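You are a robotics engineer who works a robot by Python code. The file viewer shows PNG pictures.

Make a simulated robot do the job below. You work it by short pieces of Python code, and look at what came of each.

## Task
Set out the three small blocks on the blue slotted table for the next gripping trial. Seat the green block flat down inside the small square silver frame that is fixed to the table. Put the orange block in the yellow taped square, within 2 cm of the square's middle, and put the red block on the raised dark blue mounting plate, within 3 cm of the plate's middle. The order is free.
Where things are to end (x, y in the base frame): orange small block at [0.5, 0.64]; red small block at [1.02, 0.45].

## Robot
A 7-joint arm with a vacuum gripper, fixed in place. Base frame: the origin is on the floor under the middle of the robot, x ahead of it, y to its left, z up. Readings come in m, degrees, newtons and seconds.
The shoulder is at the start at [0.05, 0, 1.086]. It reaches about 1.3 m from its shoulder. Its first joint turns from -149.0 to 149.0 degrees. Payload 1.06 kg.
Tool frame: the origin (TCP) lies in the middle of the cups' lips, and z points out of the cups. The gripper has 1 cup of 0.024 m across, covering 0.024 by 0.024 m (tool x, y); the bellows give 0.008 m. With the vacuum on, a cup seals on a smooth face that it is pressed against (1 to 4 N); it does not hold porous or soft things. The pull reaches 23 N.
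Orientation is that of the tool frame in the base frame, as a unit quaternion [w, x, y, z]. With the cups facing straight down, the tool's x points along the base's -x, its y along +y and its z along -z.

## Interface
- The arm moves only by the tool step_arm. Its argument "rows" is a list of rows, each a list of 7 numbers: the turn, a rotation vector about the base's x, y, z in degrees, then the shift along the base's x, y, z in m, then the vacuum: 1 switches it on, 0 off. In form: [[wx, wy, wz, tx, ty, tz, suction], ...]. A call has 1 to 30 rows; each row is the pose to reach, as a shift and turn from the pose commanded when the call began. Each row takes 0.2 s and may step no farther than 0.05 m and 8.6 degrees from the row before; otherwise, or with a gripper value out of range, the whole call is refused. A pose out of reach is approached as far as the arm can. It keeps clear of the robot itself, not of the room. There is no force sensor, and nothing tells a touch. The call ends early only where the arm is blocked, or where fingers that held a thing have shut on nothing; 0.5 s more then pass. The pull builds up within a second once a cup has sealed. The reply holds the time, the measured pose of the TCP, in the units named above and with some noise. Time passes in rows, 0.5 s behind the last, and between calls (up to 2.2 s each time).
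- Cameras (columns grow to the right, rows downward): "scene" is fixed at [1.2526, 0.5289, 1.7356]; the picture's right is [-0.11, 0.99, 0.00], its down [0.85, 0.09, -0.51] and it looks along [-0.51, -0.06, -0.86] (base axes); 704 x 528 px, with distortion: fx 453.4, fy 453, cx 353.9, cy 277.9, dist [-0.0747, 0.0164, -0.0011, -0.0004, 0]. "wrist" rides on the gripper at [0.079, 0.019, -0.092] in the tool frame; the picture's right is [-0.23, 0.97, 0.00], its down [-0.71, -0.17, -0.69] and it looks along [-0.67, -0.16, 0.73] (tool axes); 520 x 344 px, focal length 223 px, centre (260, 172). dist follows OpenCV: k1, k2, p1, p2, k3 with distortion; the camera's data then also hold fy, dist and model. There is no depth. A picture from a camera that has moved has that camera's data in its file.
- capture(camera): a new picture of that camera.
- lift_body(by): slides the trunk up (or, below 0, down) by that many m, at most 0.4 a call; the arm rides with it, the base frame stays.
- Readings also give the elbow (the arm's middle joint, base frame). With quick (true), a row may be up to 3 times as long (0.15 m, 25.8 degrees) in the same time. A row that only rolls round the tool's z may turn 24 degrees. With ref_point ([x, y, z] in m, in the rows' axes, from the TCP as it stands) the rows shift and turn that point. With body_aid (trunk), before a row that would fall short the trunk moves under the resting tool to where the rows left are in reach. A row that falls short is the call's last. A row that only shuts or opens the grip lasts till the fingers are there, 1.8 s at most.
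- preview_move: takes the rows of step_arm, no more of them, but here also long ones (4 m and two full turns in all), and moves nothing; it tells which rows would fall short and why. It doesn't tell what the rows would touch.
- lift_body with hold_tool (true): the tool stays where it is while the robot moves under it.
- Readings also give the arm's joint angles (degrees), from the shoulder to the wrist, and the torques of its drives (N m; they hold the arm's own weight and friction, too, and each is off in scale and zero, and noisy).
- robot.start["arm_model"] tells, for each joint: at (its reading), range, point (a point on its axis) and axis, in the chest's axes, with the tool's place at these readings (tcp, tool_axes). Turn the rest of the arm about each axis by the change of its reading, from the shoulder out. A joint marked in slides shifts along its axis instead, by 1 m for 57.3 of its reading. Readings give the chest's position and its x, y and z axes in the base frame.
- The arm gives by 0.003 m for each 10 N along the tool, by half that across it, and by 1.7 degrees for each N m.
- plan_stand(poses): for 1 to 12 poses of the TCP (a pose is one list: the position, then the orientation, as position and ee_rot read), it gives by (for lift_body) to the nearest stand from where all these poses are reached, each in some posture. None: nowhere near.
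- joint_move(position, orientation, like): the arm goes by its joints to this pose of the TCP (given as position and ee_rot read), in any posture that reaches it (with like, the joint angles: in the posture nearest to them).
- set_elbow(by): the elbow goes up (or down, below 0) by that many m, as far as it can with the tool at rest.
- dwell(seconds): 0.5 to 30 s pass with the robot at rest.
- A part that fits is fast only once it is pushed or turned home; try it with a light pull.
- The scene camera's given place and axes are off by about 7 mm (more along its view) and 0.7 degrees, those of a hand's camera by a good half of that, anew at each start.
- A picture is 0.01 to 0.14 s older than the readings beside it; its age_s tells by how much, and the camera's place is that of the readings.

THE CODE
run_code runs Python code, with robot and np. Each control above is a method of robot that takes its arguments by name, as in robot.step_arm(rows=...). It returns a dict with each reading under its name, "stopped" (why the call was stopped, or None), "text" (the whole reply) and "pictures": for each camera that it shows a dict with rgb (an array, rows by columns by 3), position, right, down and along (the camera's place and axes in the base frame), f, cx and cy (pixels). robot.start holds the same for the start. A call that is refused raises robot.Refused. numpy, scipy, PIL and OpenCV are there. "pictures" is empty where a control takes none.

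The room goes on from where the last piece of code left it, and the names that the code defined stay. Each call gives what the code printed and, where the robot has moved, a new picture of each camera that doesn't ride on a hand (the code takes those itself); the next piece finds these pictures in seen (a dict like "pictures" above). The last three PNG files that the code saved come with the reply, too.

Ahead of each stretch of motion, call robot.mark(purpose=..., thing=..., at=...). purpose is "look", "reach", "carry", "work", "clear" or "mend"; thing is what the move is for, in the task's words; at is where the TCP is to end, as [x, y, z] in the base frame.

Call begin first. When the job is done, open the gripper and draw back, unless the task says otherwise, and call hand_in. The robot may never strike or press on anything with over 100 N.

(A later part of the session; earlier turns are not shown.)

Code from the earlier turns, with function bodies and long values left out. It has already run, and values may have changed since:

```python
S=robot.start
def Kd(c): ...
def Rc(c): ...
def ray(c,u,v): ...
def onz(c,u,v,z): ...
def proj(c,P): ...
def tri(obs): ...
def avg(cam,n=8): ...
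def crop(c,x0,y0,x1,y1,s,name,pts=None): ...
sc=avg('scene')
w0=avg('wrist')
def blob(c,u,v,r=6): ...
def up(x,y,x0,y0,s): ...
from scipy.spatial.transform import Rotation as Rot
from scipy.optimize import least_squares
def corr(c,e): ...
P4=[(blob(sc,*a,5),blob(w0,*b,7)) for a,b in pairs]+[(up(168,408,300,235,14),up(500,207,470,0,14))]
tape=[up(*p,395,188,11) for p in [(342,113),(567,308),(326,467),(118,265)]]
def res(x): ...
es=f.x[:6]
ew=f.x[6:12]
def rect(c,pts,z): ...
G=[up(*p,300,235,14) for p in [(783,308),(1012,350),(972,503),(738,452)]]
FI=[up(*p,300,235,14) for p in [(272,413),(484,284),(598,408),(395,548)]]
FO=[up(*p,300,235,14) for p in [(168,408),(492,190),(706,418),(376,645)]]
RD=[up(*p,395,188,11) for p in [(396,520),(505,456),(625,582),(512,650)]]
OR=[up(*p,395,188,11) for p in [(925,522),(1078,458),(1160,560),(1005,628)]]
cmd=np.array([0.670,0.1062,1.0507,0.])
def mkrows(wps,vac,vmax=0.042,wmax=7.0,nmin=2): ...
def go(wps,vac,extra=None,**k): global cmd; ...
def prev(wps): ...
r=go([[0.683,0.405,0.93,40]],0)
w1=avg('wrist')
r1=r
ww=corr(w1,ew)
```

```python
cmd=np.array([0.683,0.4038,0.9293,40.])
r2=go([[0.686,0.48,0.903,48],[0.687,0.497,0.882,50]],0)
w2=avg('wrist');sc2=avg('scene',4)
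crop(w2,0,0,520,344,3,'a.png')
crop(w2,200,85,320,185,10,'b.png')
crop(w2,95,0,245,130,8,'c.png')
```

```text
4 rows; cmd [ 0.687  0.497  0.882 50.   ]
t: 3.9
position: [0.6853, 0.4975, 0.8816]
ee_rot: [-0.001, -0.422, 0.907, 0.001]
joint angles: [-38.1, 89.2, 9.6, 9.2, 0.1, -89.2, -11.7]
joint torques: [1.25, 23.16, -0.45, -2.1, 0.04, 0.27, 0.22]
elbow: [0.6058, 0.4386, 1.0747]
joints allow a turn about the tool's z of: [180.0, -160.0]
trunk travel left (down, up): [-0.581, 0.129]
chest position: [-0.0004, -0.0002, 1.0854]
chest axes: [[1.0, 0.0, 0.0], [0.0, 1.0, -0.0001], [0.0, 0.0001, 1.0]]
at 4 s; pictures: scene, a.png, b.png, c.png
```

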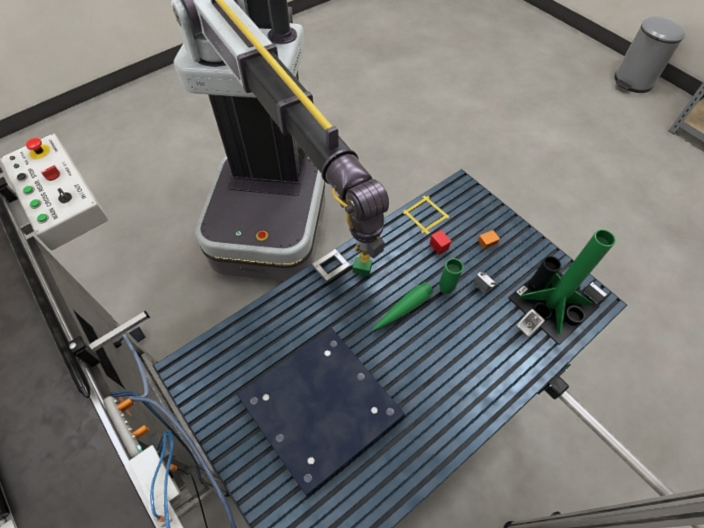

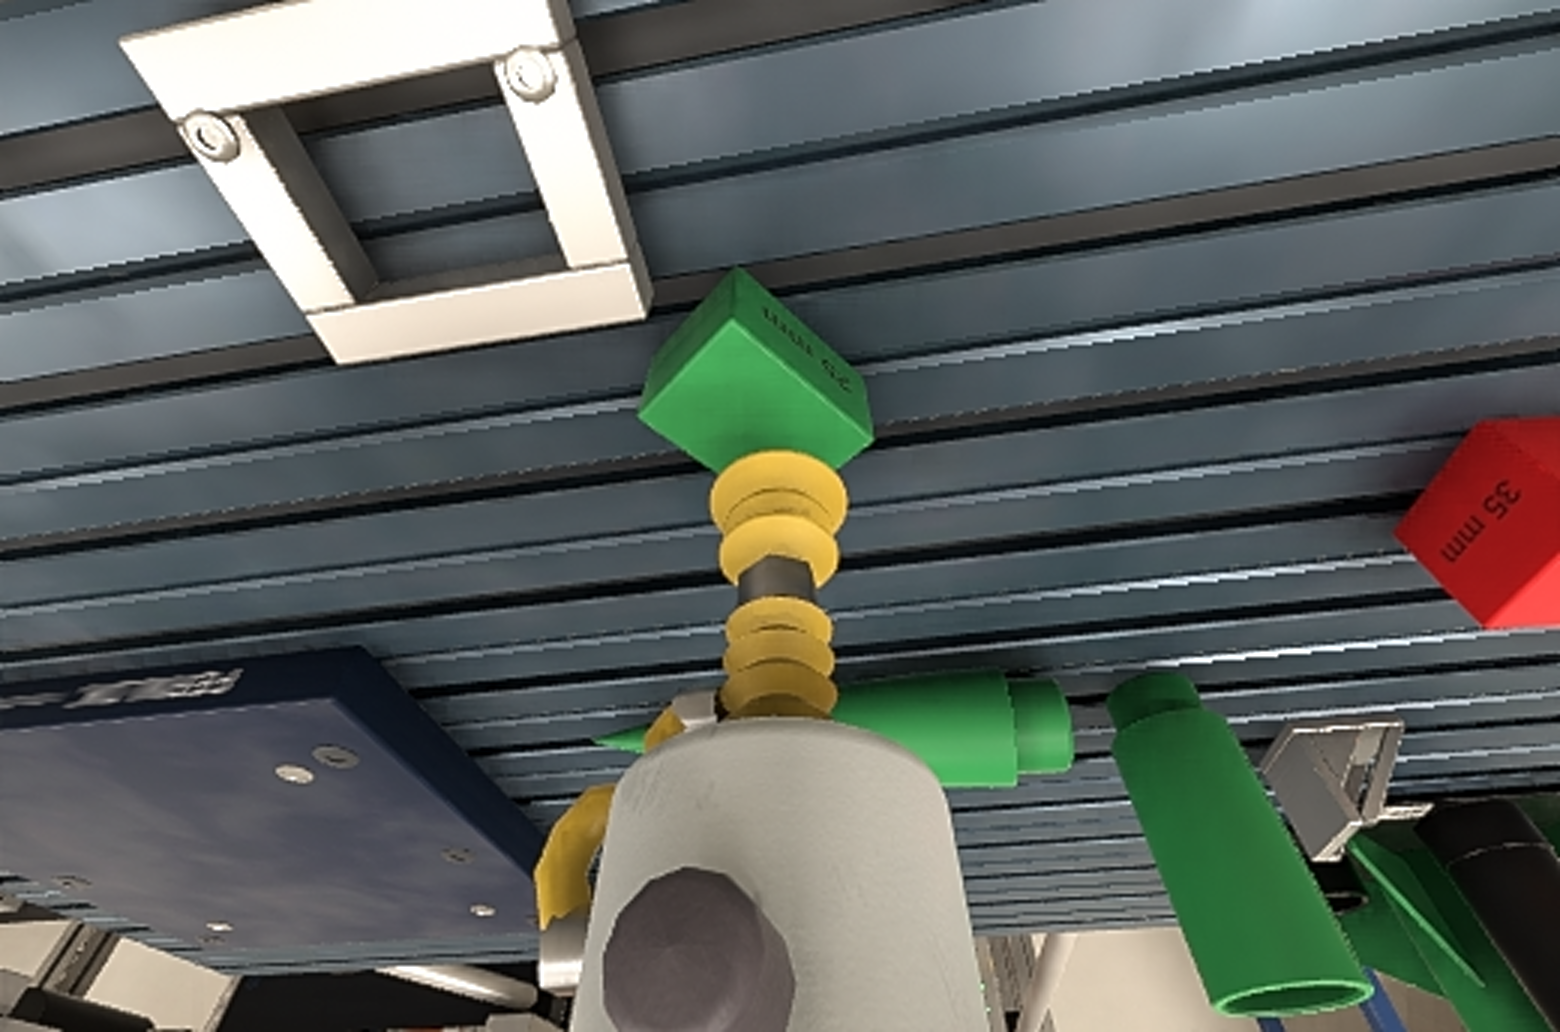

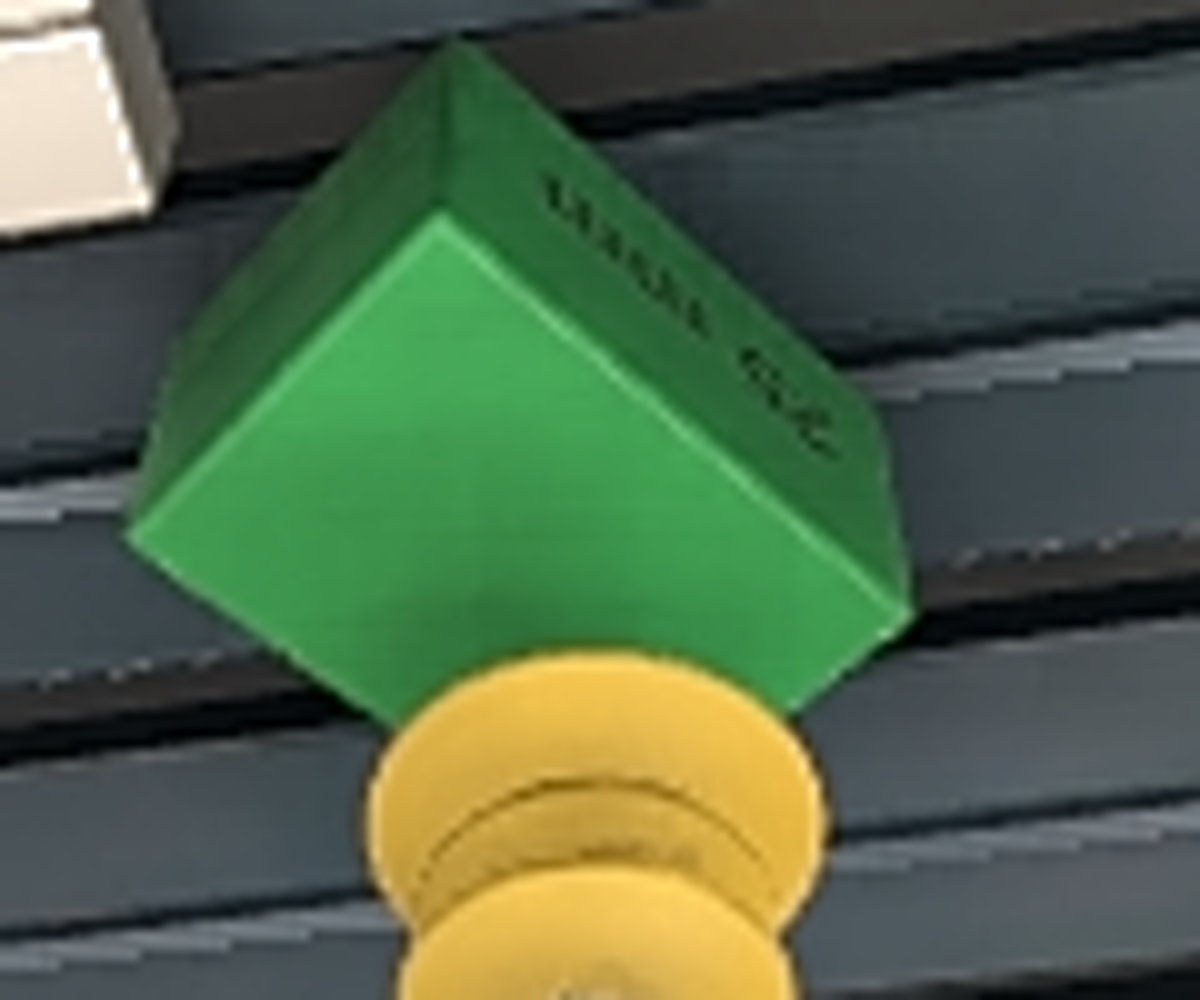

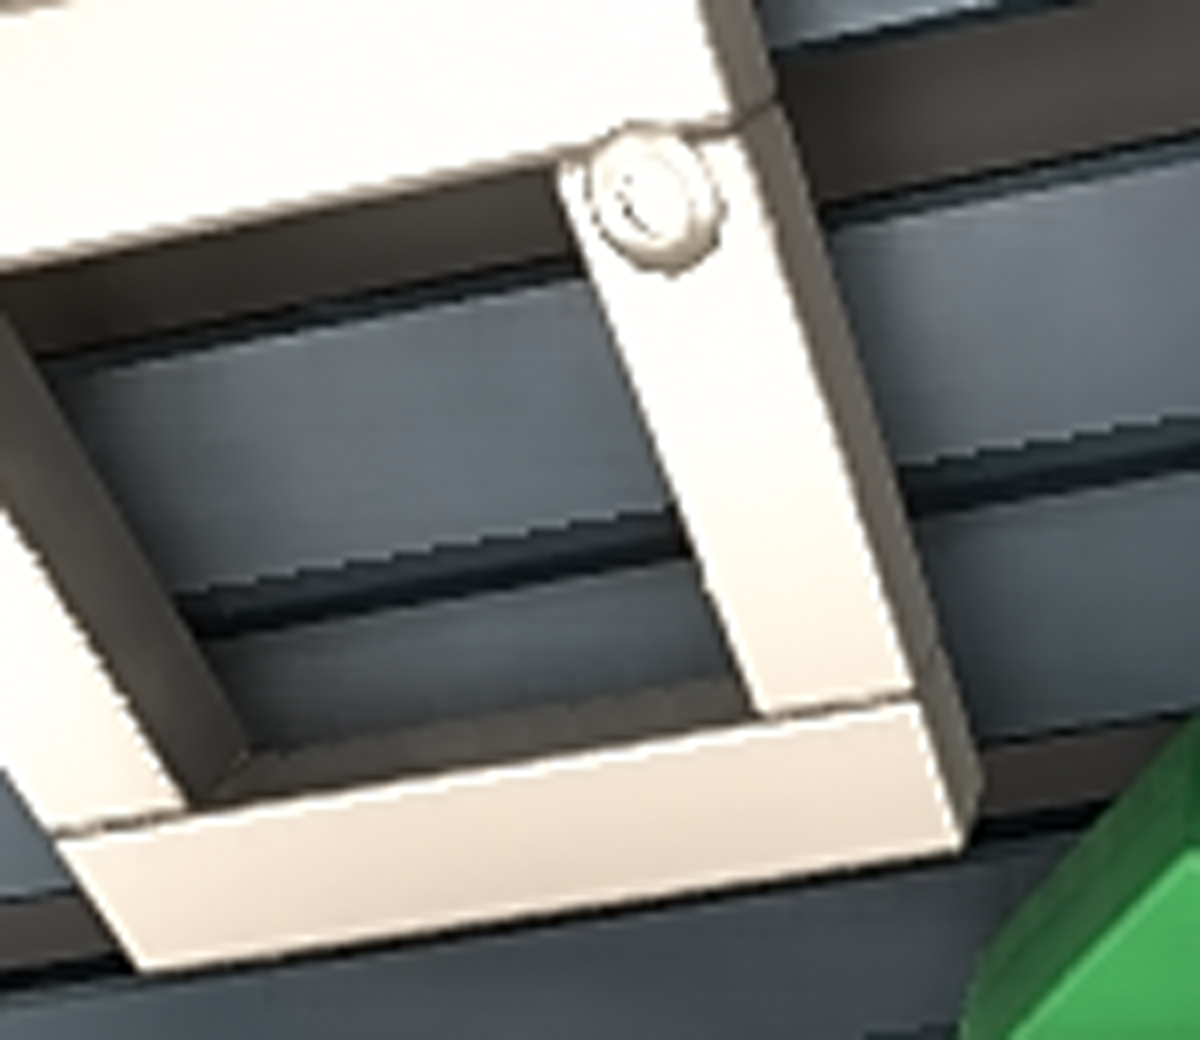

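```python
def box(cx,cy,a,L,W,z):
    a=np.radians(a);l=np.array([np.cos(a),np.sin(a),0]);w=np.array([np.sin(a),-np.cos(a),0]);c=np.array([cx,cy,z])
    return [c-l*L/2-w*W/2,c+l*L/2-w*W/2,c+l*L/2+w*W/2,c-l*L/2+w*W/2]
pics={'s':sc,'w0':w0,'w1':w1,'w2':w2}
obs=[]
def add(p,cr,d,sg=0.4):
    for k,v in d.items(): obs.append((p,k,up(*v,*cr) if cr else v,sg))
add('s',None,{f'G{i}':G[i] for i in range(4)});add('s',None,{f'FI{i}':FI[i] for i in range(4)},.6);add('s',None,{f'FO{i}':FO[i] for i in range(4)})
add('s',None,{f'R{i}':RD[i] for i in range(4)});add('s',None,{f'O{i}':OR[i] for i in range(4)})
add('s',(395,188,11),{'R3b':(485,738),'O3b':(988,672)},.7)
add('s',None,{f'T{(i+1)%4}':tape[i] for i in range(4)},.6)
add('s',None,{f'P{i}':P4[i][0] for i in range(4)},.3);add('w0',None,{f'P{i}':P4[i][1] for i in range(4)},.3)
add('w0',(470,0,14),{'FO0':(497,207),'FO0b':(395,190)},.6)
add('w1',(305,110,14),{'G0':(540,303),'G1':(960,596),'G2':(610,885),'G3':(195,627),'G0b':(448,105),'G3b':(128,425),'G1b':(835,395)})
add('w1',(215,58,11),{'FI0':(308,535),'FI1':(876,351),'FI2':(972,740),'FI3':(457,888),'FO0':(97,447),'FO1':(1010,137),'FO2':(1141,820),'FO1b':(988,85),'FO0b':(122,385)})
add('w1',None,{'P1':blob(w1,132,265,6)})
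add('w2',(200,85,10),{'G0':(441,212),'G1':(915,612),'G3':(125,537),'G0b':(455,35),'G3b':(178,345),'G1b':(878,402)})
add('w2',(95,0,8),{'FI1':(555,160),'FI2':(760,718),'FI3':(190,810),'FO2':(965,848),'FO3':(140,972),'FI3b':(250,755),'FO2b':(985,785)})
add('w2',(0,0,3),{'FI0':(240,113),'FO0':(119,40),'R3':(1484,628),'R3b':(1394,533),'R0b':(1481,421)},.6)
add('w2',None,{'P0':blob(w2,97.7,257.5,8),'P2':blob(w2,72.5,308.5,6)})
par=dict(zt=.8345,gx=.687,gy=.497,ga=83,gL=.04,gW=.03,gH=.025,fx=.689,fy=.424,fa=135,fL=.045,fW=.035,fB=.012,fH=.01,
 rx=.599,ry=.675,ra=131,rH=.035,ox=.57,oy=.796,oa=122.5,oH=.02,tx=.5,ty=.64,ta=135,tL=.075,pz=.858,
 p0x=.9128,p0y=.4483,p1x=1.0197,p1y=.3417,p2x=1.1262,p2y=.4484,p3x=.8904,p3y=.4577)
def model(p):
    M={}
    def b(n,*a,h):
        for i,q in enumerate(box(*a,p['zt']+h)): M[f'{n}{i}']=q; M[f'{n}{i}b']=q-[0,0,h]
    b('G',p['gx'],p['gy'],p['ga'],p['gL'],p['gW'],h=p['gH'])
    b('R',p['rx'],p['ry'],p['ra'],.04,.03,h=p['rH'])
    b('O',p['ox'],p['oy'],p['oa'],.04,.03,h=p['oH'])
    b('T',p['tx'],p['ty'],p['ta'],p['tL'],p['tL'],h=0)
    b('FI',p['fx'],p['fy'],p['fa'],p['fL'],p['fW'],h=p['fH'])
    b('FO',p['fx'],p['fy'],p['fa'],p['fL']+2*p['fB'],p['fW']+2*p['fB'],h=p['fH'])
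    for i in range(4): M[f'P{i}']=np.array([p[f'p{i}x'],p[f'p{i}y'],p['pz']])
    M['cup0']=np.array([0.670,0.1055,1.0505])
    return M
add('s',None,{'cup0':(173.8,185.6)},.7)
def BA(verbose=True):
    global par,cams,es,ew,covd
    keys=list(par);wn=[k for k in pics if k!='s'];nk=len(keys)
    def unpack(x):
        p=dict(zip(keys,x[:nk]));C={'s':corr(sc,x[nk:nk+6])}
        for i,k in enumerate(wn): C[k]=corr(pics[k],x[nk+6:nk+12]+x[nk+12+6*i:nk+18+6*i])
        return p,C
    def res(x):
        p,C=unpack(x);M=model(p);r=[]
        for k in C:
            o=[q for q in obs if q[0]==k]
            r.append(((proj(C[k],[M[q[1]] for q in o])-[q[2] for q in o])/np.array([q[3] for q in o])[:,None]).ravel())
        r+=[x[nk:nk+12]/[.008,.008,.008,.005,.005,.008,.005,.005,.005,.003,.003,.005],x[nk+12:]/np.tile([.0015]*3+[.0006]*3,len(wn))]
        r.append([(p['gH']-.025)/.0003,(p['rH']-.035)/.0003,(p['tx']-.5)/.004,(p['ty']-.64)/.004])
        r.append((proj(corr(w2,x[nk+6:nk+12]),tcp2)[0]-[259.2,165.2])/[.7,1.5])
        return np.concatenate(r)
    x0=np.r_[[par[k] for k in keys],np.zeros(12+6*len(wn))]
    f=least_squares(res,x0,x_scale='jac',loss='soft_l1',f_scale=2)
    par,cams=unpack(f.x);es=f.x[nk:nk+6];ew=f.x[nk+6:nk+12]
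    sd=np.sqrt(np.diag(np.linalg.inv(f.jac.T@f.jac)))
    print('cost',f.cost,len(f.fun));print(', '.join(f'{k}={par[k]:.4f}({s:.4f})' for k,s in zip(keys,sd)));print(f.x[nk:].reshape(-1,6))
    M=model(par)
    for q in obs:
        e=proj(cams[q[0]],M[q[1]])[0]-q[2]
        if np.abs(e).max()>1: print(q[:2],e)
def RT(r):
    q=r['ee_rot'];return Rot.from_quat([q[1],q[2],q[3],q[0]]).as_matrix()
for r_,w_ in [(S,w0),(r1,w1),(r2,w2)]:
    print(RT(r_).T@(w_['position']-np.array(r_['position'])),(Rc(w_)@RT(r_)).ravel(),proj(w_,r_['position']))
tcp2=w2['position']-RT(r2)@np.array([.079,.019,-.092])
BA()
```

```text
[ 0.0795  0.0184 -0.0914] [-0.2339  0.9723  0.0008 -0.7075 -0.1696 -0.6861 -0.6669 -0.161   0.7275] [[261.4159 165.9012]]
[ 0.0793  0.0212 -0.0921] [-0.2348  0.972   0.0009 -0.7086 -0.1706 -0.6846 -0.6653 -0.1614  0.7289] [[256.6088 166.1377]]
[ 0.0787  0.02   -0.0921] [-0.2382  0.9712  0.0009 -0.7072 -0.1728 -0.6855 -0.6656 -0.164   0.728 ] [[258.8511 164.7745]]
cost 122.40883785060593 184
zt=0.8377(0.0018), gx=0.6855(0.0012), gy=0.4935(0.0010), ga=82.7538(0.2871), gL=0.0386(0.0003), gW=0.0293(0.0002), gH=0.0240(0.0003), fx=0.6882(0.0012), fy=0.4215(0.0008), fa=135.1024(0.1750), fL=0.0442(0.0003), fW=0.0335(0.0002), fB=0.0117(0.0001), fH=0.0102(0.0003), rx=0.5984(0.0014), ry=0.6724(0.0018), ra=123.9941(2.4880), rH=0.0349(0.0003), ox=0.5681(0.0028), oy=0.7907(0.0021), oa=122.7266(1.1984), oH=0.0186(0.0027), tx=0.5010(0.0018), ty=0.6361(0.0017), ta=135.0655(1.0039), tL=0.0737(0.0013), pz=0.8589(0.0018), p0x=0.9096(0.0018), p0y=0.4459(0.0010), p1x=1.0160(0.0020), p1y=0.3403(0.0011), p2x=1.1216(0.0024), p2y=0.4462(0.0014), p3x=0.8875(0.0017), p3y=0.4553(0.0011)
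[[-0.0026 -0.0075  0.0132  0.0004 -0.0008  0.0055]
 [-0.012   0.0018 -0.      0.0009  0.0008 -0.0001]
 [ 0.0002 -0.0013 -0.0009  0.0003  0.0002 -0.0005]
 [-0.0008  0.0003  0.0003 -0.0004  0.0002  0.0002]
 [-0.0003  0.0011  0.0006  0.0001 -0.0006  0.0003]]
('s', 'R0') [0.4827 1.4041]
('s', 'R1') [4.709  1.1317]
('s', 'R2') [ 0.8145 -1.1828]
('s', 'R3') [-3.1513 -1.1016]
('s', 'R3b') [-3.1907 -0.6774]
('w2', 'R3') [ 2.2677 -1.3847]
('w2', 'R3b') [-0.4238 -2.9271]
('w2', 'R0b') [-3.1001  5.086 ]
at 4 s; pictures: none, as the robot has not moved
```

```python
_m=model
def model(p):
    M=_m(p)
    for i,q in enumerate(box(p['rx'],p['ry'],p['ra'],.03,.04,p['zt']+p['rH'])): M[f'R{i}']=q;M[f'R{i}b']=q-[0,0,p['rH']]
    return M
BA()
Rct=Rc(w0)@np.diag([-1,1,-1.])
def tool(w):
    Rt=Rc(w).T@Rct; return w['position']-Rt@np.array([.079,.019,-.092]),Rt
for w_ in [w0,w1,w2]:
    p,Rt=tool(w_);print(p,Rot.from_matrix(Rt@np.diag([-1,1,-1.])).as_euler('zyx',degrees=True))
```

```text
cost 33.22858485987304 184
zt=0.8351(0.0017), gx=0.6875(0.0012), gy=0.4956(0.0009), ga=82.6460(0.2808), gL=0.0392(0.0003), gW=0.0297(0.0002), gH=0.0243(0.0003), fx=0.6899(0.0011), fy=0.4225(0.0007), fa=134.9958(0.1729), fL=0.0447(0.0003), fW=0.0340(0.0002), fB=0.0118(0.0001), fH=0.0105(0.0003), rx=0.5998(0.0013), ry=0.6736(0.0015), ra=129.9424(0.7125), rH=0.0347(0.0003), ox=0.5705(0.0027), oy=0.7937(0.0020), oa=122.6179(1.2019), oH=0.0188(0.0027), tx=0.5025(0.0017), ty=0.6385(0.0016), ta=134.9672(0.9936), tL=0.0740(0.0013), pz=0.8571(0.0017), p0x=0.9126(0.0017), p0y=0.4470(0.0010), p1x=1.0194(0.0019), p1y=0.3406(0.0011), p2x=1.1257(0.0023), p2y=0.4472(0.0015), p3x=0.8903(0.0016), p3y=0.4564(0.0011)
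[[-0.0002 -0.0051  0.0109  0.004  -0.0001  0.0005]
 [-0.0103 -0.0005 -0.0027  0.0005  0.0007  0.0012]
 [-0.0003 -0.0001  0.0001 -0.0001 -0.0001 -0.0002]
 [-0.0007  0.0004  0.0003 -0.0005  0.0002  0.    ]
 [ 0.0004 -0.0002 -0.0006  0.0005 -0.      0.0002]]
[0.6696 0.1059 1.0504] [ 0.  0. -0.]
[0.681  0.4049 0.9288] [39.823   0.1309 -0.3096]
[0.6848 0.498  0.8816] [49.6463  0.1848  0.0236]
at 4 s; pictures: none, as the robot has not moved
```

```python
r3=go([[0.6893,0.4947,0.867,50],[0.6895,0.4945,0.8555,50]],0,extra=[1,1],vmax=0.012)
w3=avg('wrist');print(tool(w3)[0])
crop(w3,190,90,330,220,8,'a.png')
```

```text
6 rows; cmd [ 0.6895  0.4945  0.8555 50.    ]
t: 5.9
position: [0.6887, 0.4953, 0.8558]
ee_rot: [-0.001, -0.424, 0.906, 0.0]
joint angles: [-37.7, 87.3, 9.6, 9.3, 0.1, -87.3, -12.5]
joint torques: [0.87, 2.89, -0.52, -1.3, -0.05, 0.17, 0.14]
elbow: [0.6131, 0.4361, 1.0567]
joints allow a turn about the tool's z of: [180.0, -160.0]
trunk travel left (down, up): [-0.581, 0.129]
chest position: [-0.0006, -0.0003, 1.0854]
chest axes: [[1.0, 0.0, 0.0002], [0.0, 1.0, 0.0], [-0.0002, 0.0, 1.0]]
[0.689  0.4954 0.8553]
at 6 s; pictures: scene, a.png
```

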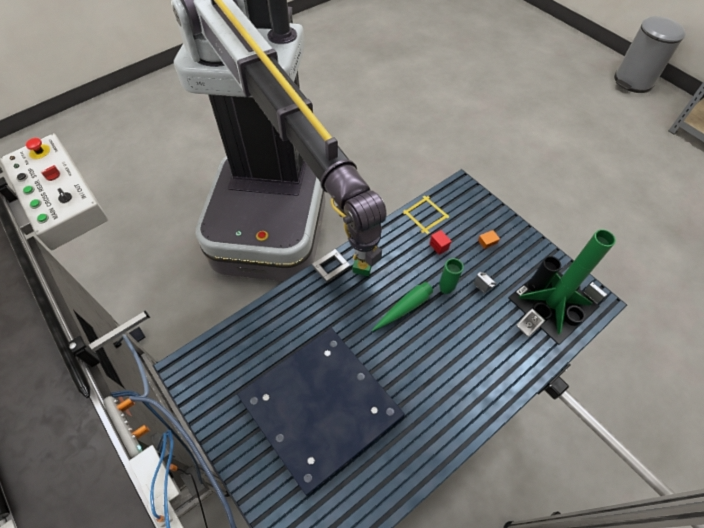

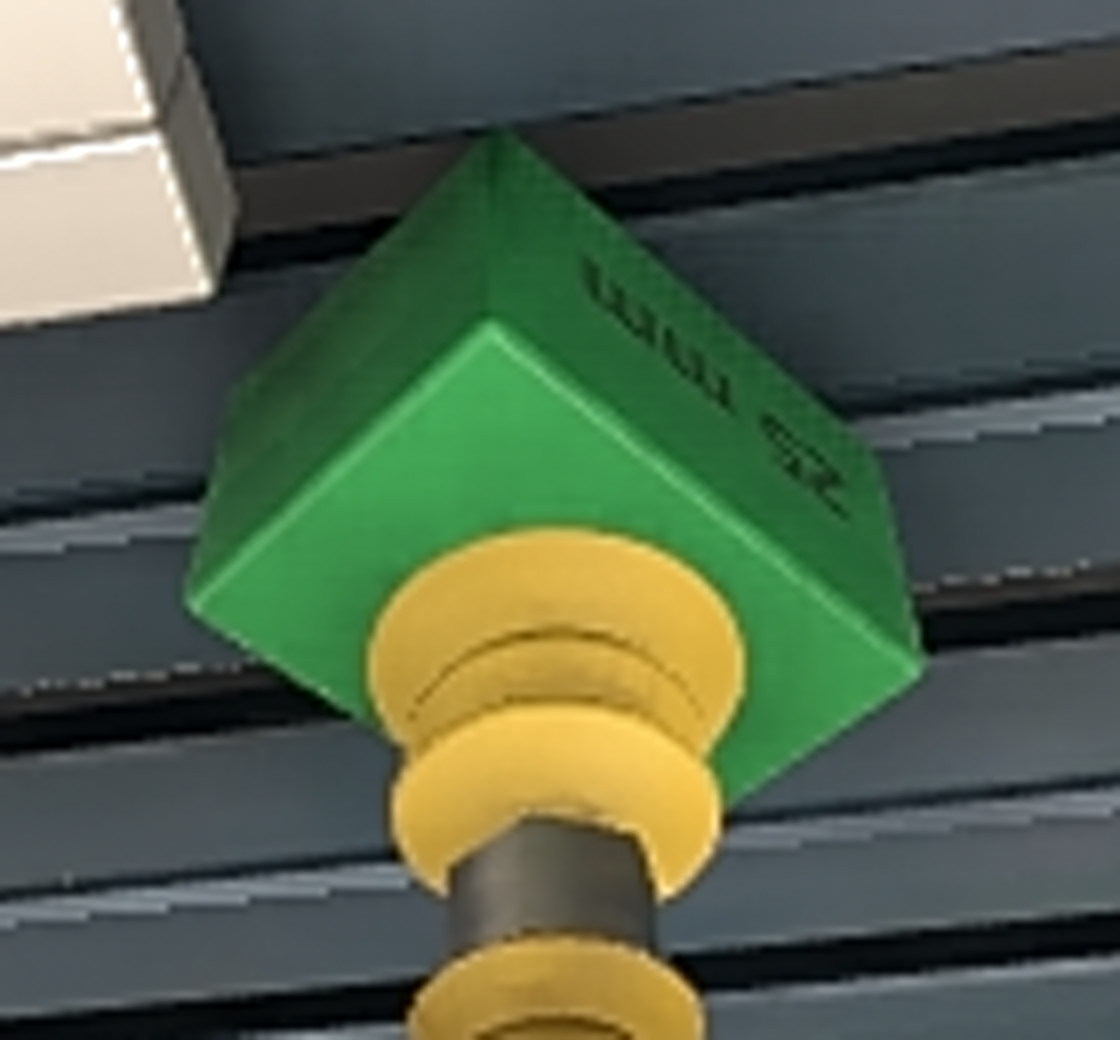

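```python
pics['w3']=w3
add('w3',(190,90,8),{'G0':(490,319),'G1':(928,668),'G3':(185,607),'G0b':(502,122),'G3b':(232,400),'G1b':(878,455),'FO2':(215,293),'FO2b':(240,210)})
BA()
robot.mark(purpose='carry',thing='green block',at=[0.690,0.4225,0.857])
r4=go([[0.6895,0.493,0.878,51],[0.690,0.46,0.892,77],[0.691,0.4225,0.880,102.3]],1)
w4=avg('wrist');print(tool(w4)[0])
crop(w4,0,0,520,344,3,'a.png')
crop(w4,175,60,345,220,7,'b.png')
```

```text
cost 37.0844611081346 206
zt=0.8353(0.0017), gx=0.6876(0.0011), gy=0.4954(0.0009), ga=82.7896(0.2257), gL=0.0392(0.0002), gW=0.0297(0.0002), gH=0.0242(0.0002), fx=0.6900(0.0011), fy=0.4225(0.0007), fa=134.9567(0.1650), fL=0.0446(0.0002), fW=0.0340(0.0002), fB=0.0118(0.0001), fH=0.0106(0.0003), rx=0.6000(0.0012), ry=0.6733(0.0015), ra=129.9304(0.7103), rH=0.0347(0.0003), ox=0.5707(0.0026), oy=0.7935(0.0019), oa=122.6075(1.2002), oH=0.0188(0.0027), tx=0.5027(0.0016), ty=0.6383(0.0015), ta=134.9541(0.9934), tL=0.0740(0.0013), pz=0.8573(0.0017), p0x=0.9126(0.0016), p0y=0.4469(0.0010), p1x=1.0192(0.0019), p1y=0.3405(0.0011), p2x=1.1256(0.0022), p2y=0.4470(0.0014), p3x=0.8903(0.0016), p3y=0.4563(0.0011)
[[-0.0004 -0.0052  0.0107  0.0039 -0.      0.0008]
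 [-0.0105 -0.0003 -0.0031  0.0005  0.0008  0.0012]
 [-0.0003 -0.0002  0.0001 -0.0001 -0.0001 -0.0002]
 [-0.0005  0.0004  0.0005 -0.0006  0.0003  0.    ]
 [ 0.0005 -0.0002 -0.0003  0.0003  0.0001  0.0001]
 [-0.0004  0.0001 -0.0005  0.0002 -0.0003  0.0002]]
12 rows; cmd [  0.691    0.4225   0.88   102.3   ]
t: 8.7
position: [0.6906, 0.4204, 0.8811]
ee_rot: [0.001, 0.779, -0.627, -0.001]
joint angles: [-33.3, 89.1, 8.4, 8.1, 0.1, -89.3, -68.9]
joint torques: [-0.21, 4.35, 0.08, -1.04, -0.15, 0.34, 0.22]
elbow: [0.61, 0.3698, 1.0746]
joints allow a turn about the tool's z of: [240.0, -100.0]
trunk travel left (down, up): [-0.581, 0.129]
chest position: [-0.0004, -0.0003, 1.0854]
chest axes: [[1.0, 0.0, 0.0], [0.0, 1.0, 0.0], [0.0, 0.0, 1.0]]
[0.6895 0.4218 0.8804]
at 9 s; pictures: scene, a.png, b.png
```

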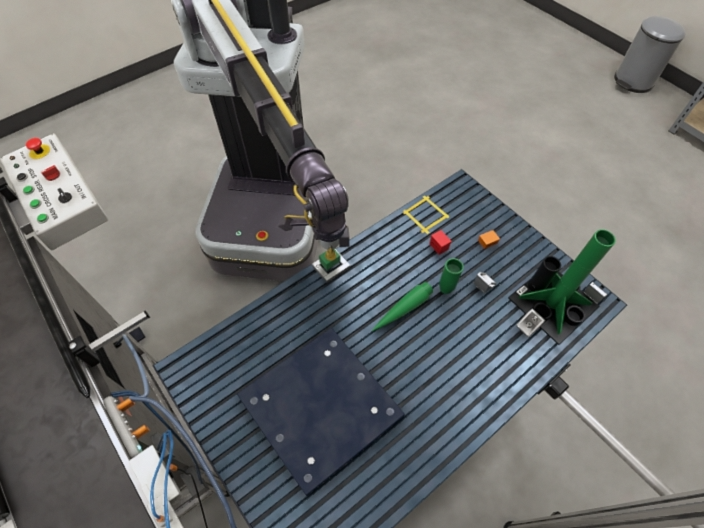

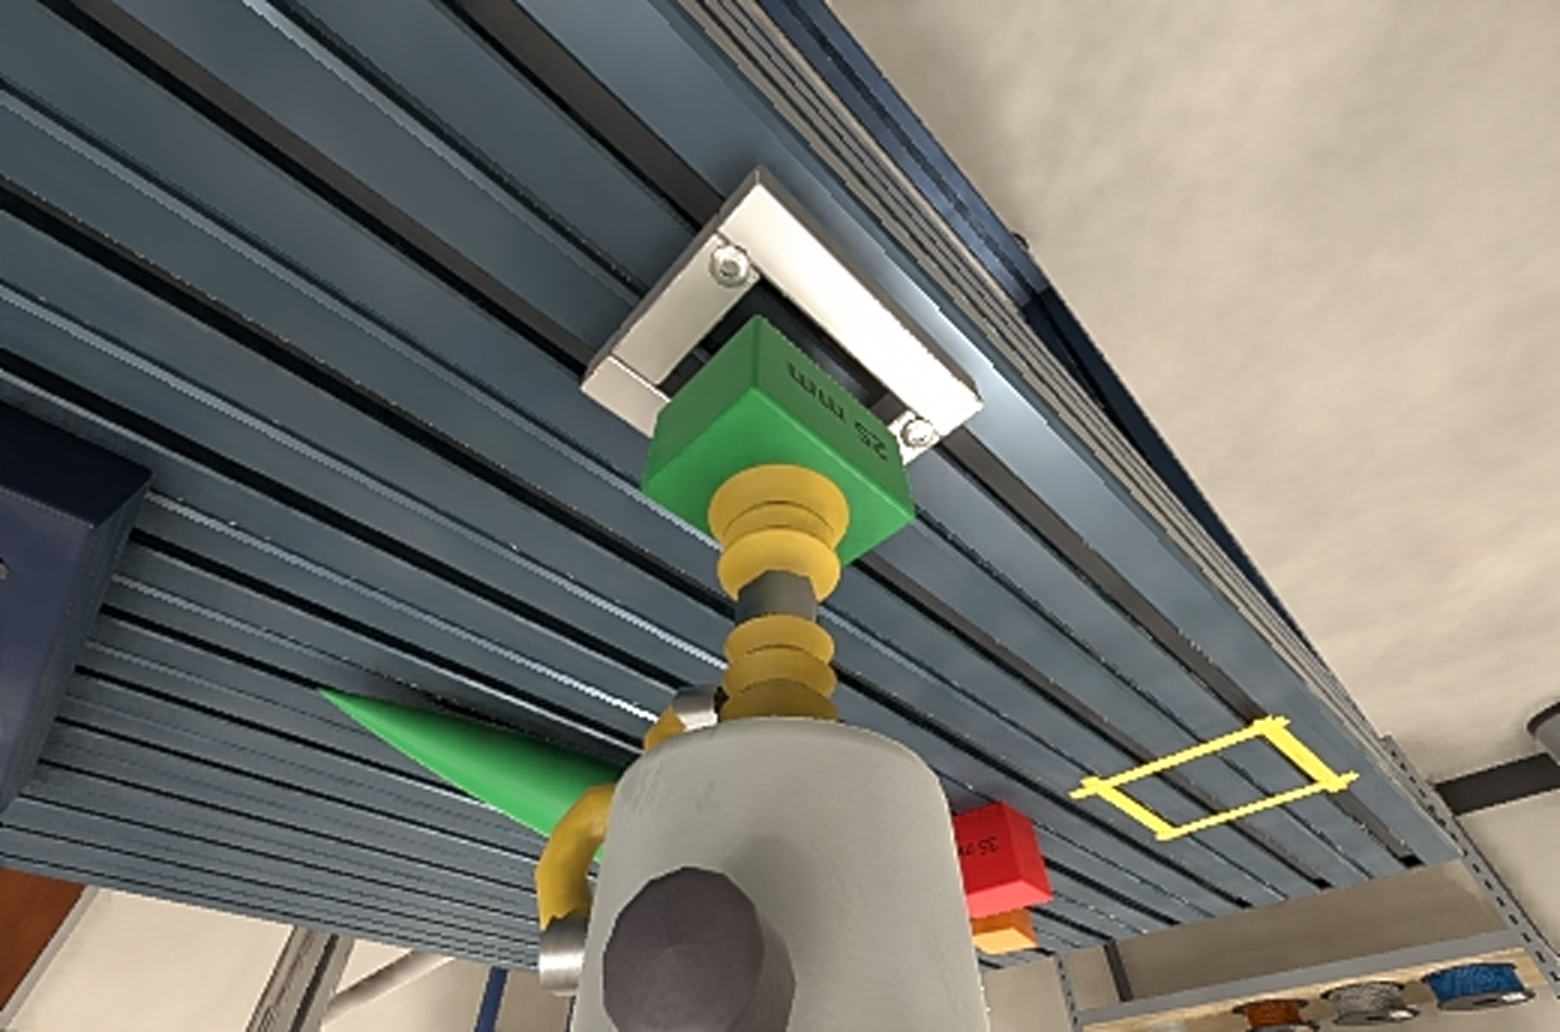

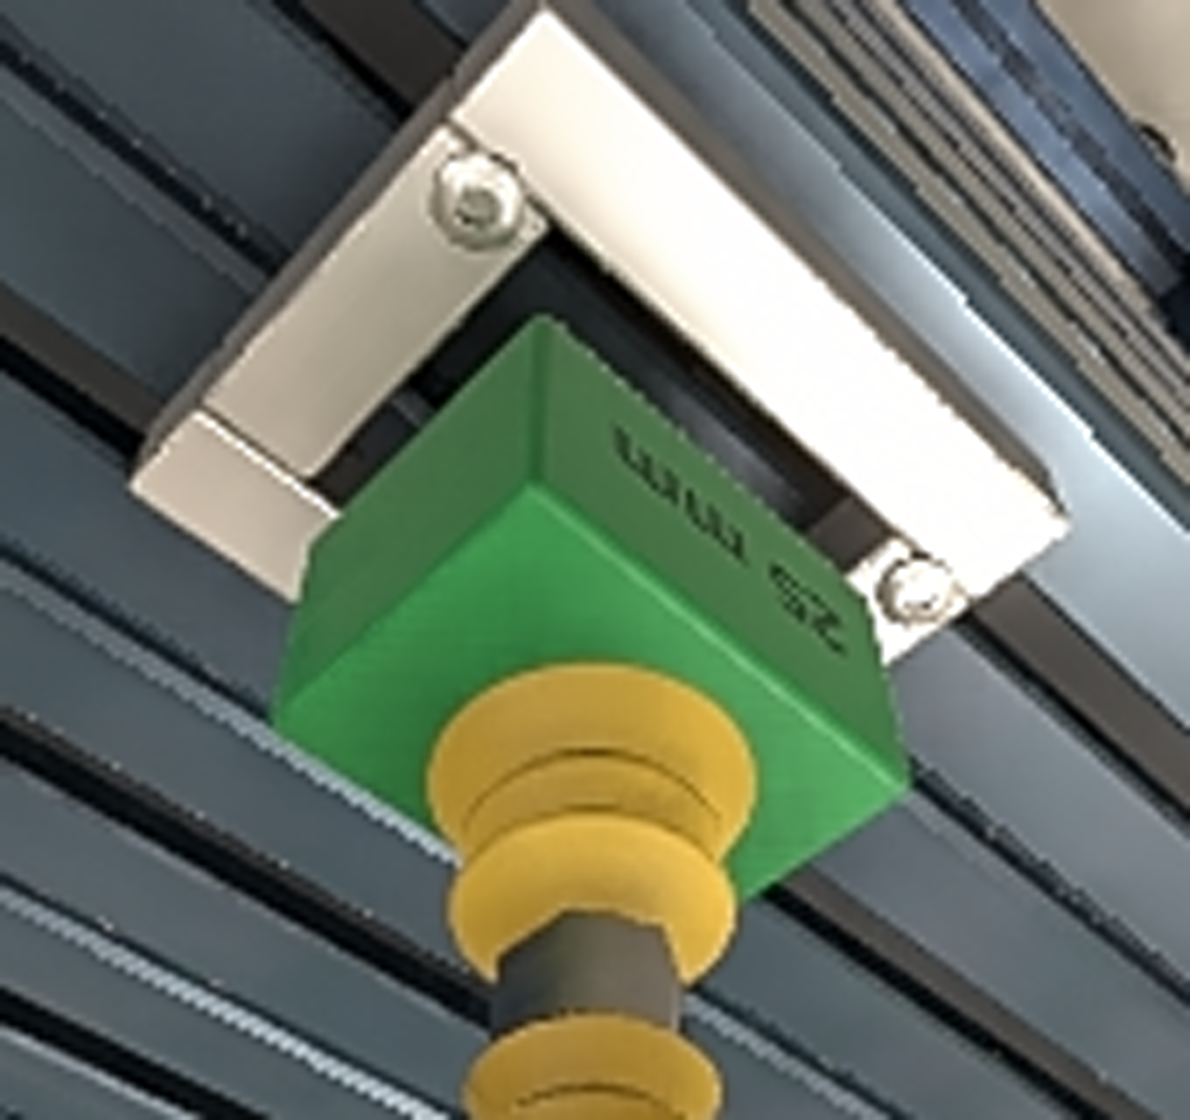

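```python
pics['w4']=w4
add('w4',(175,60,7),{'FO0':(545,6),'FO1':(1074,523),'FO3':(128,487),'FI0':(553,224),'FI3':(308,481),'FI1':(890,538)})
add('w4',(0,0,3),{'T0':(1270,725),'T1':(1334,783),'T2':(1167,833),'T3':(1096,787),'FO0b':(759,164)},.6)
add('w4',(175,60,7),{'H0':(535,484),'H1':(915,785),'H3':(268,730),'H0b':(543,310),'H3b':(310,550),'H1b':(870,600)})
par.update(hx=.689,hy=.421,ha=135,hz=.884)
_m2=model
def model(p):
    M=_m2(p)
    for i,q in enumerate(box(p['hx'],p['hy'],p['ha'],p['gL'],p['gW'],p['hz'])): M[f'H{i}']=q;M[f'H{i}b']=q-[0,0,p['gH']]
    return M
BA()
M=model(par)
crop(w4,175,50,345,210,7,'b.png',proj(cams['w4'],[M[k] for k in M if k[0] in 'HF']))
sc4=avg('scene');crop(sc4,305,235,365,290,16,'a.png',proj(cams['s'],[M[k] for k in M if k[0] in 'H' or (k[:2]=='FO' and len(k)==3)]))
```

```text
cost 48.213389632188544 246
zt=0.8368(0.0014), gx=0.6862(0.0006), gy=0.4944(0.0006), ga=82.8054(0.2238), gL=0.0391(0.0002), gW=0.0296(0.0002), gH=0.0241(0.0002), fx=0.6885(0.0006), fy=0.4217(0.0005), fa=134.9955(0.1567), fL=0.0443(0.0002), fW=0.0338(0.0002), fB=0.0118(0.0001), fH=0.0105(0.0003), rx=0.5987(0.0009), ry=0.6718(0.0012), ra=130.0303(0.7062), rH=0.0346(0.0003), ox=0.5691(0.0024), oy=0.7917(0.0016), oa=122.6467(1.1974), oH=0.0187(0.0027), tx=0.5011(0.0011), ty=0.6367(0.0012), ta=134.6006(0.5112), tL=0.0744(0.0007), pz=0.8588(0.0014), p0x=0.9107(0.0011), p0y=0.4461(0.0009), p1x=1.0172(0.0013), p1y=0.3401(0.0010), p2x=1.1232(0.0016), p2y=0.4463(0.0013), p3x=0.8885(0.0010), p3y=0.4555(0.0009), hx=0.6896(0.0006), hy=0.4194(0.0007), ha=134.8973(0.3005), hz=0.8853(0.0014)
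[[-0.0024 -0.006   0.0116  0.0022 -0.0001  0.0034]
 [-0.0096 -0.0002 -0.003   0.0004  0.0004 -0.0005]
 [-0.0004  0.0001  0.0002 -0.0001 -0.0001 -0.0001]
 [-0.0007  0.0002  0.0006 -0.0005  0.0002  0.0001]
 [ 0.0003 -0.0007 -0.0002  0.0004  0.     -0.0001]
 [-0.0004 -0.     -0.0006  0.0004 -0.0004  0.0001]
 [ 0.0005  0.0007 -0.0003 -0.0006  0.0001  0.    ]]
at 9 s; pictures: b.png, a.png
```

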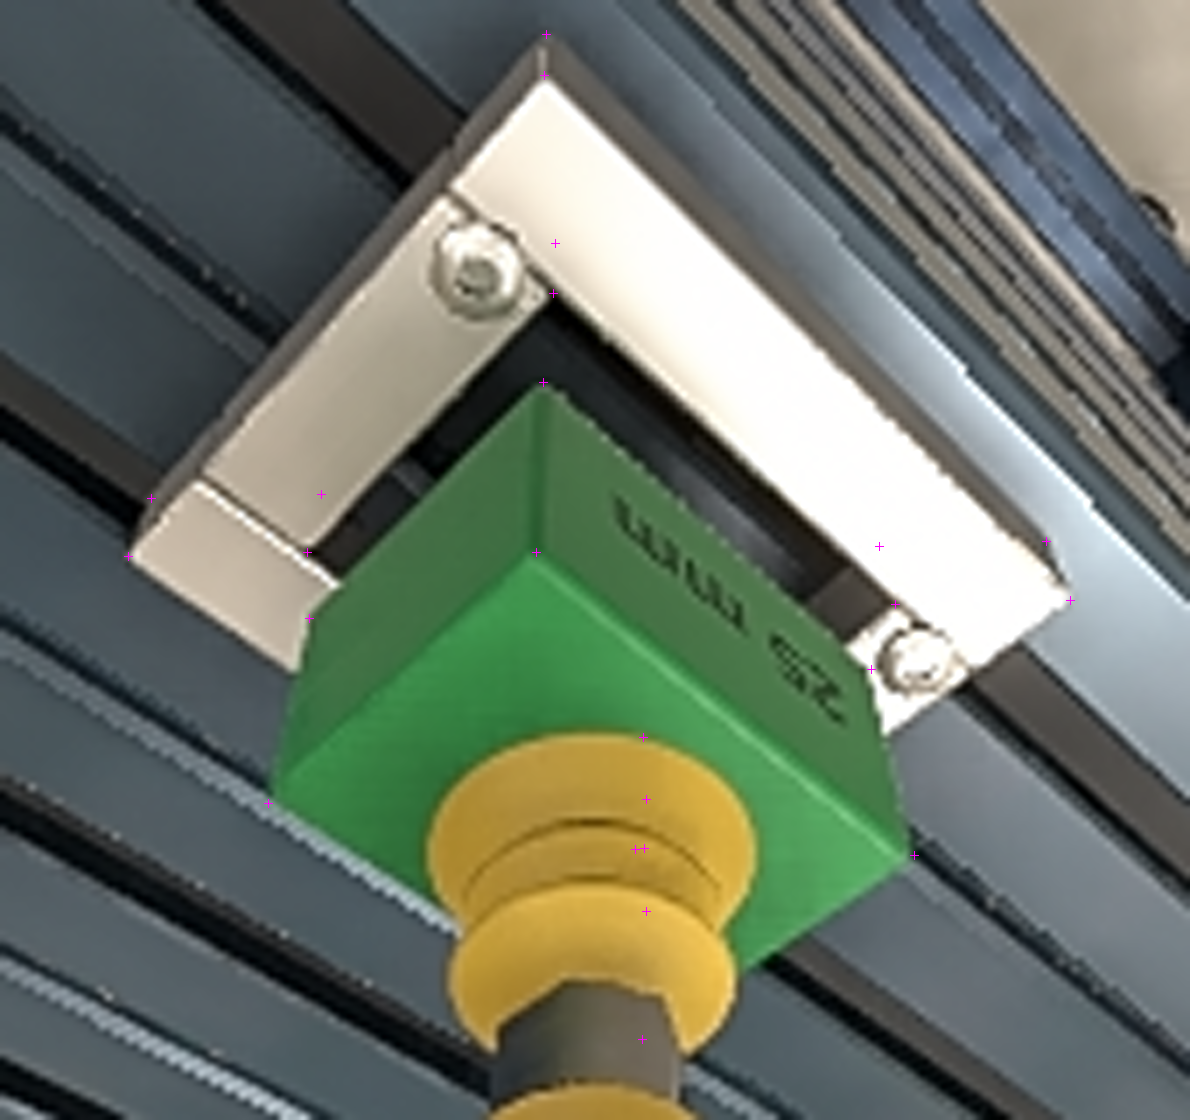

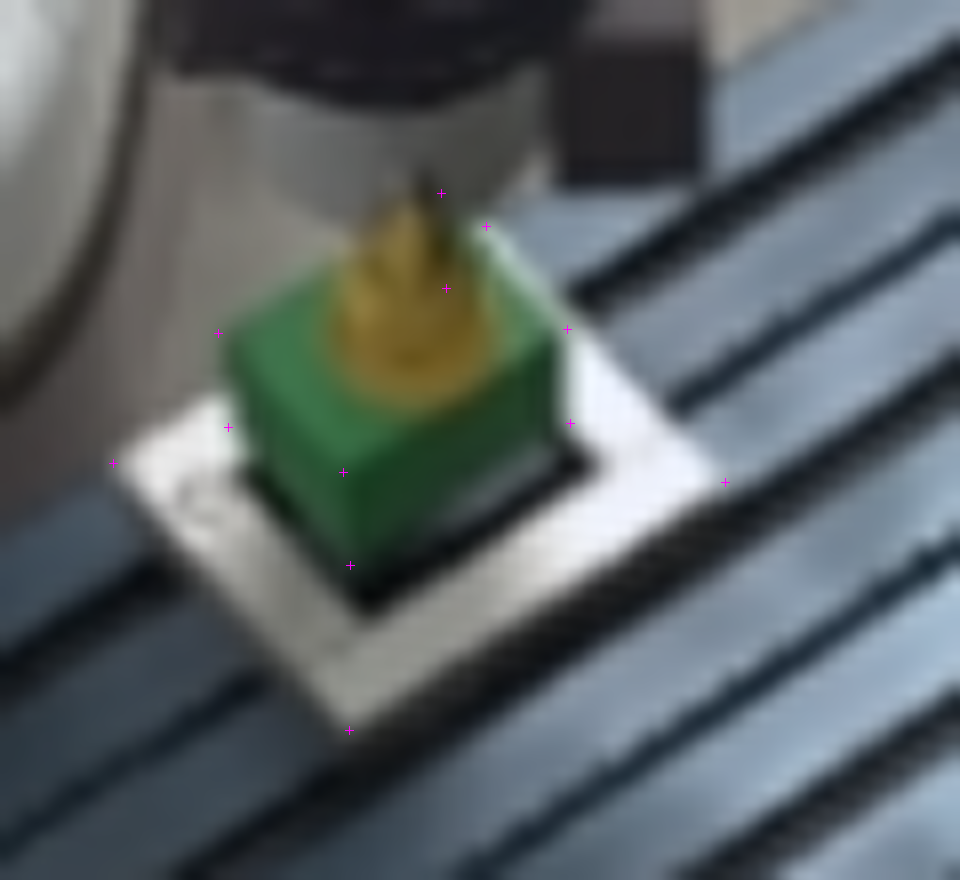

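```python
r5=go([[0.6899,0.4246,0.869,102.4]],1,vmax=0.012)
w5=avg('wrist');print(tool(w5)[0])
c5=corr(w5,ew)
d=tool(w5)[0]-tool(w4)[0];print(d)
crop(w5,175,50,345,210,7,'b.png')
sc5=avg('scene');crop(sc5,305,235,365,290,16,'a.png')
```

```text
2 rows; cmd [  0.6899   0.4246   0.869  102.4   ]
t: 9.4
position: [0.6883, 0.4246, 0.8702]
ee_rot: [0.0, 0.778, -0.628, -0.002]
joint angles: [-33.6, 88.3, 8.4, 8.1, 0.1, -88.5, -68.5]
joint torques: [0.35, 4.09, -0.56, -1.52, -0.03, 0.3, 0.16]
elbow: [0.6075, 0.3688, 1.0643]
joints allow a turn about the tool's z of: [240.0, -100.0]
trunk travel left (down, up): [-0.581, 0.129]
chest position: [-0.0004, -0.0002, 1.0854]
chest axes: [[1.0, 0.0, -0.0001], [0.0, 1.0, -0.0001], [0.0001, 0.0001, 1.0]]
[0.6891 0.426  0.8704]
[-0.0004  0.0043 -0.01  ]
at 9 s; pictures: scene, b.png, a.png
```

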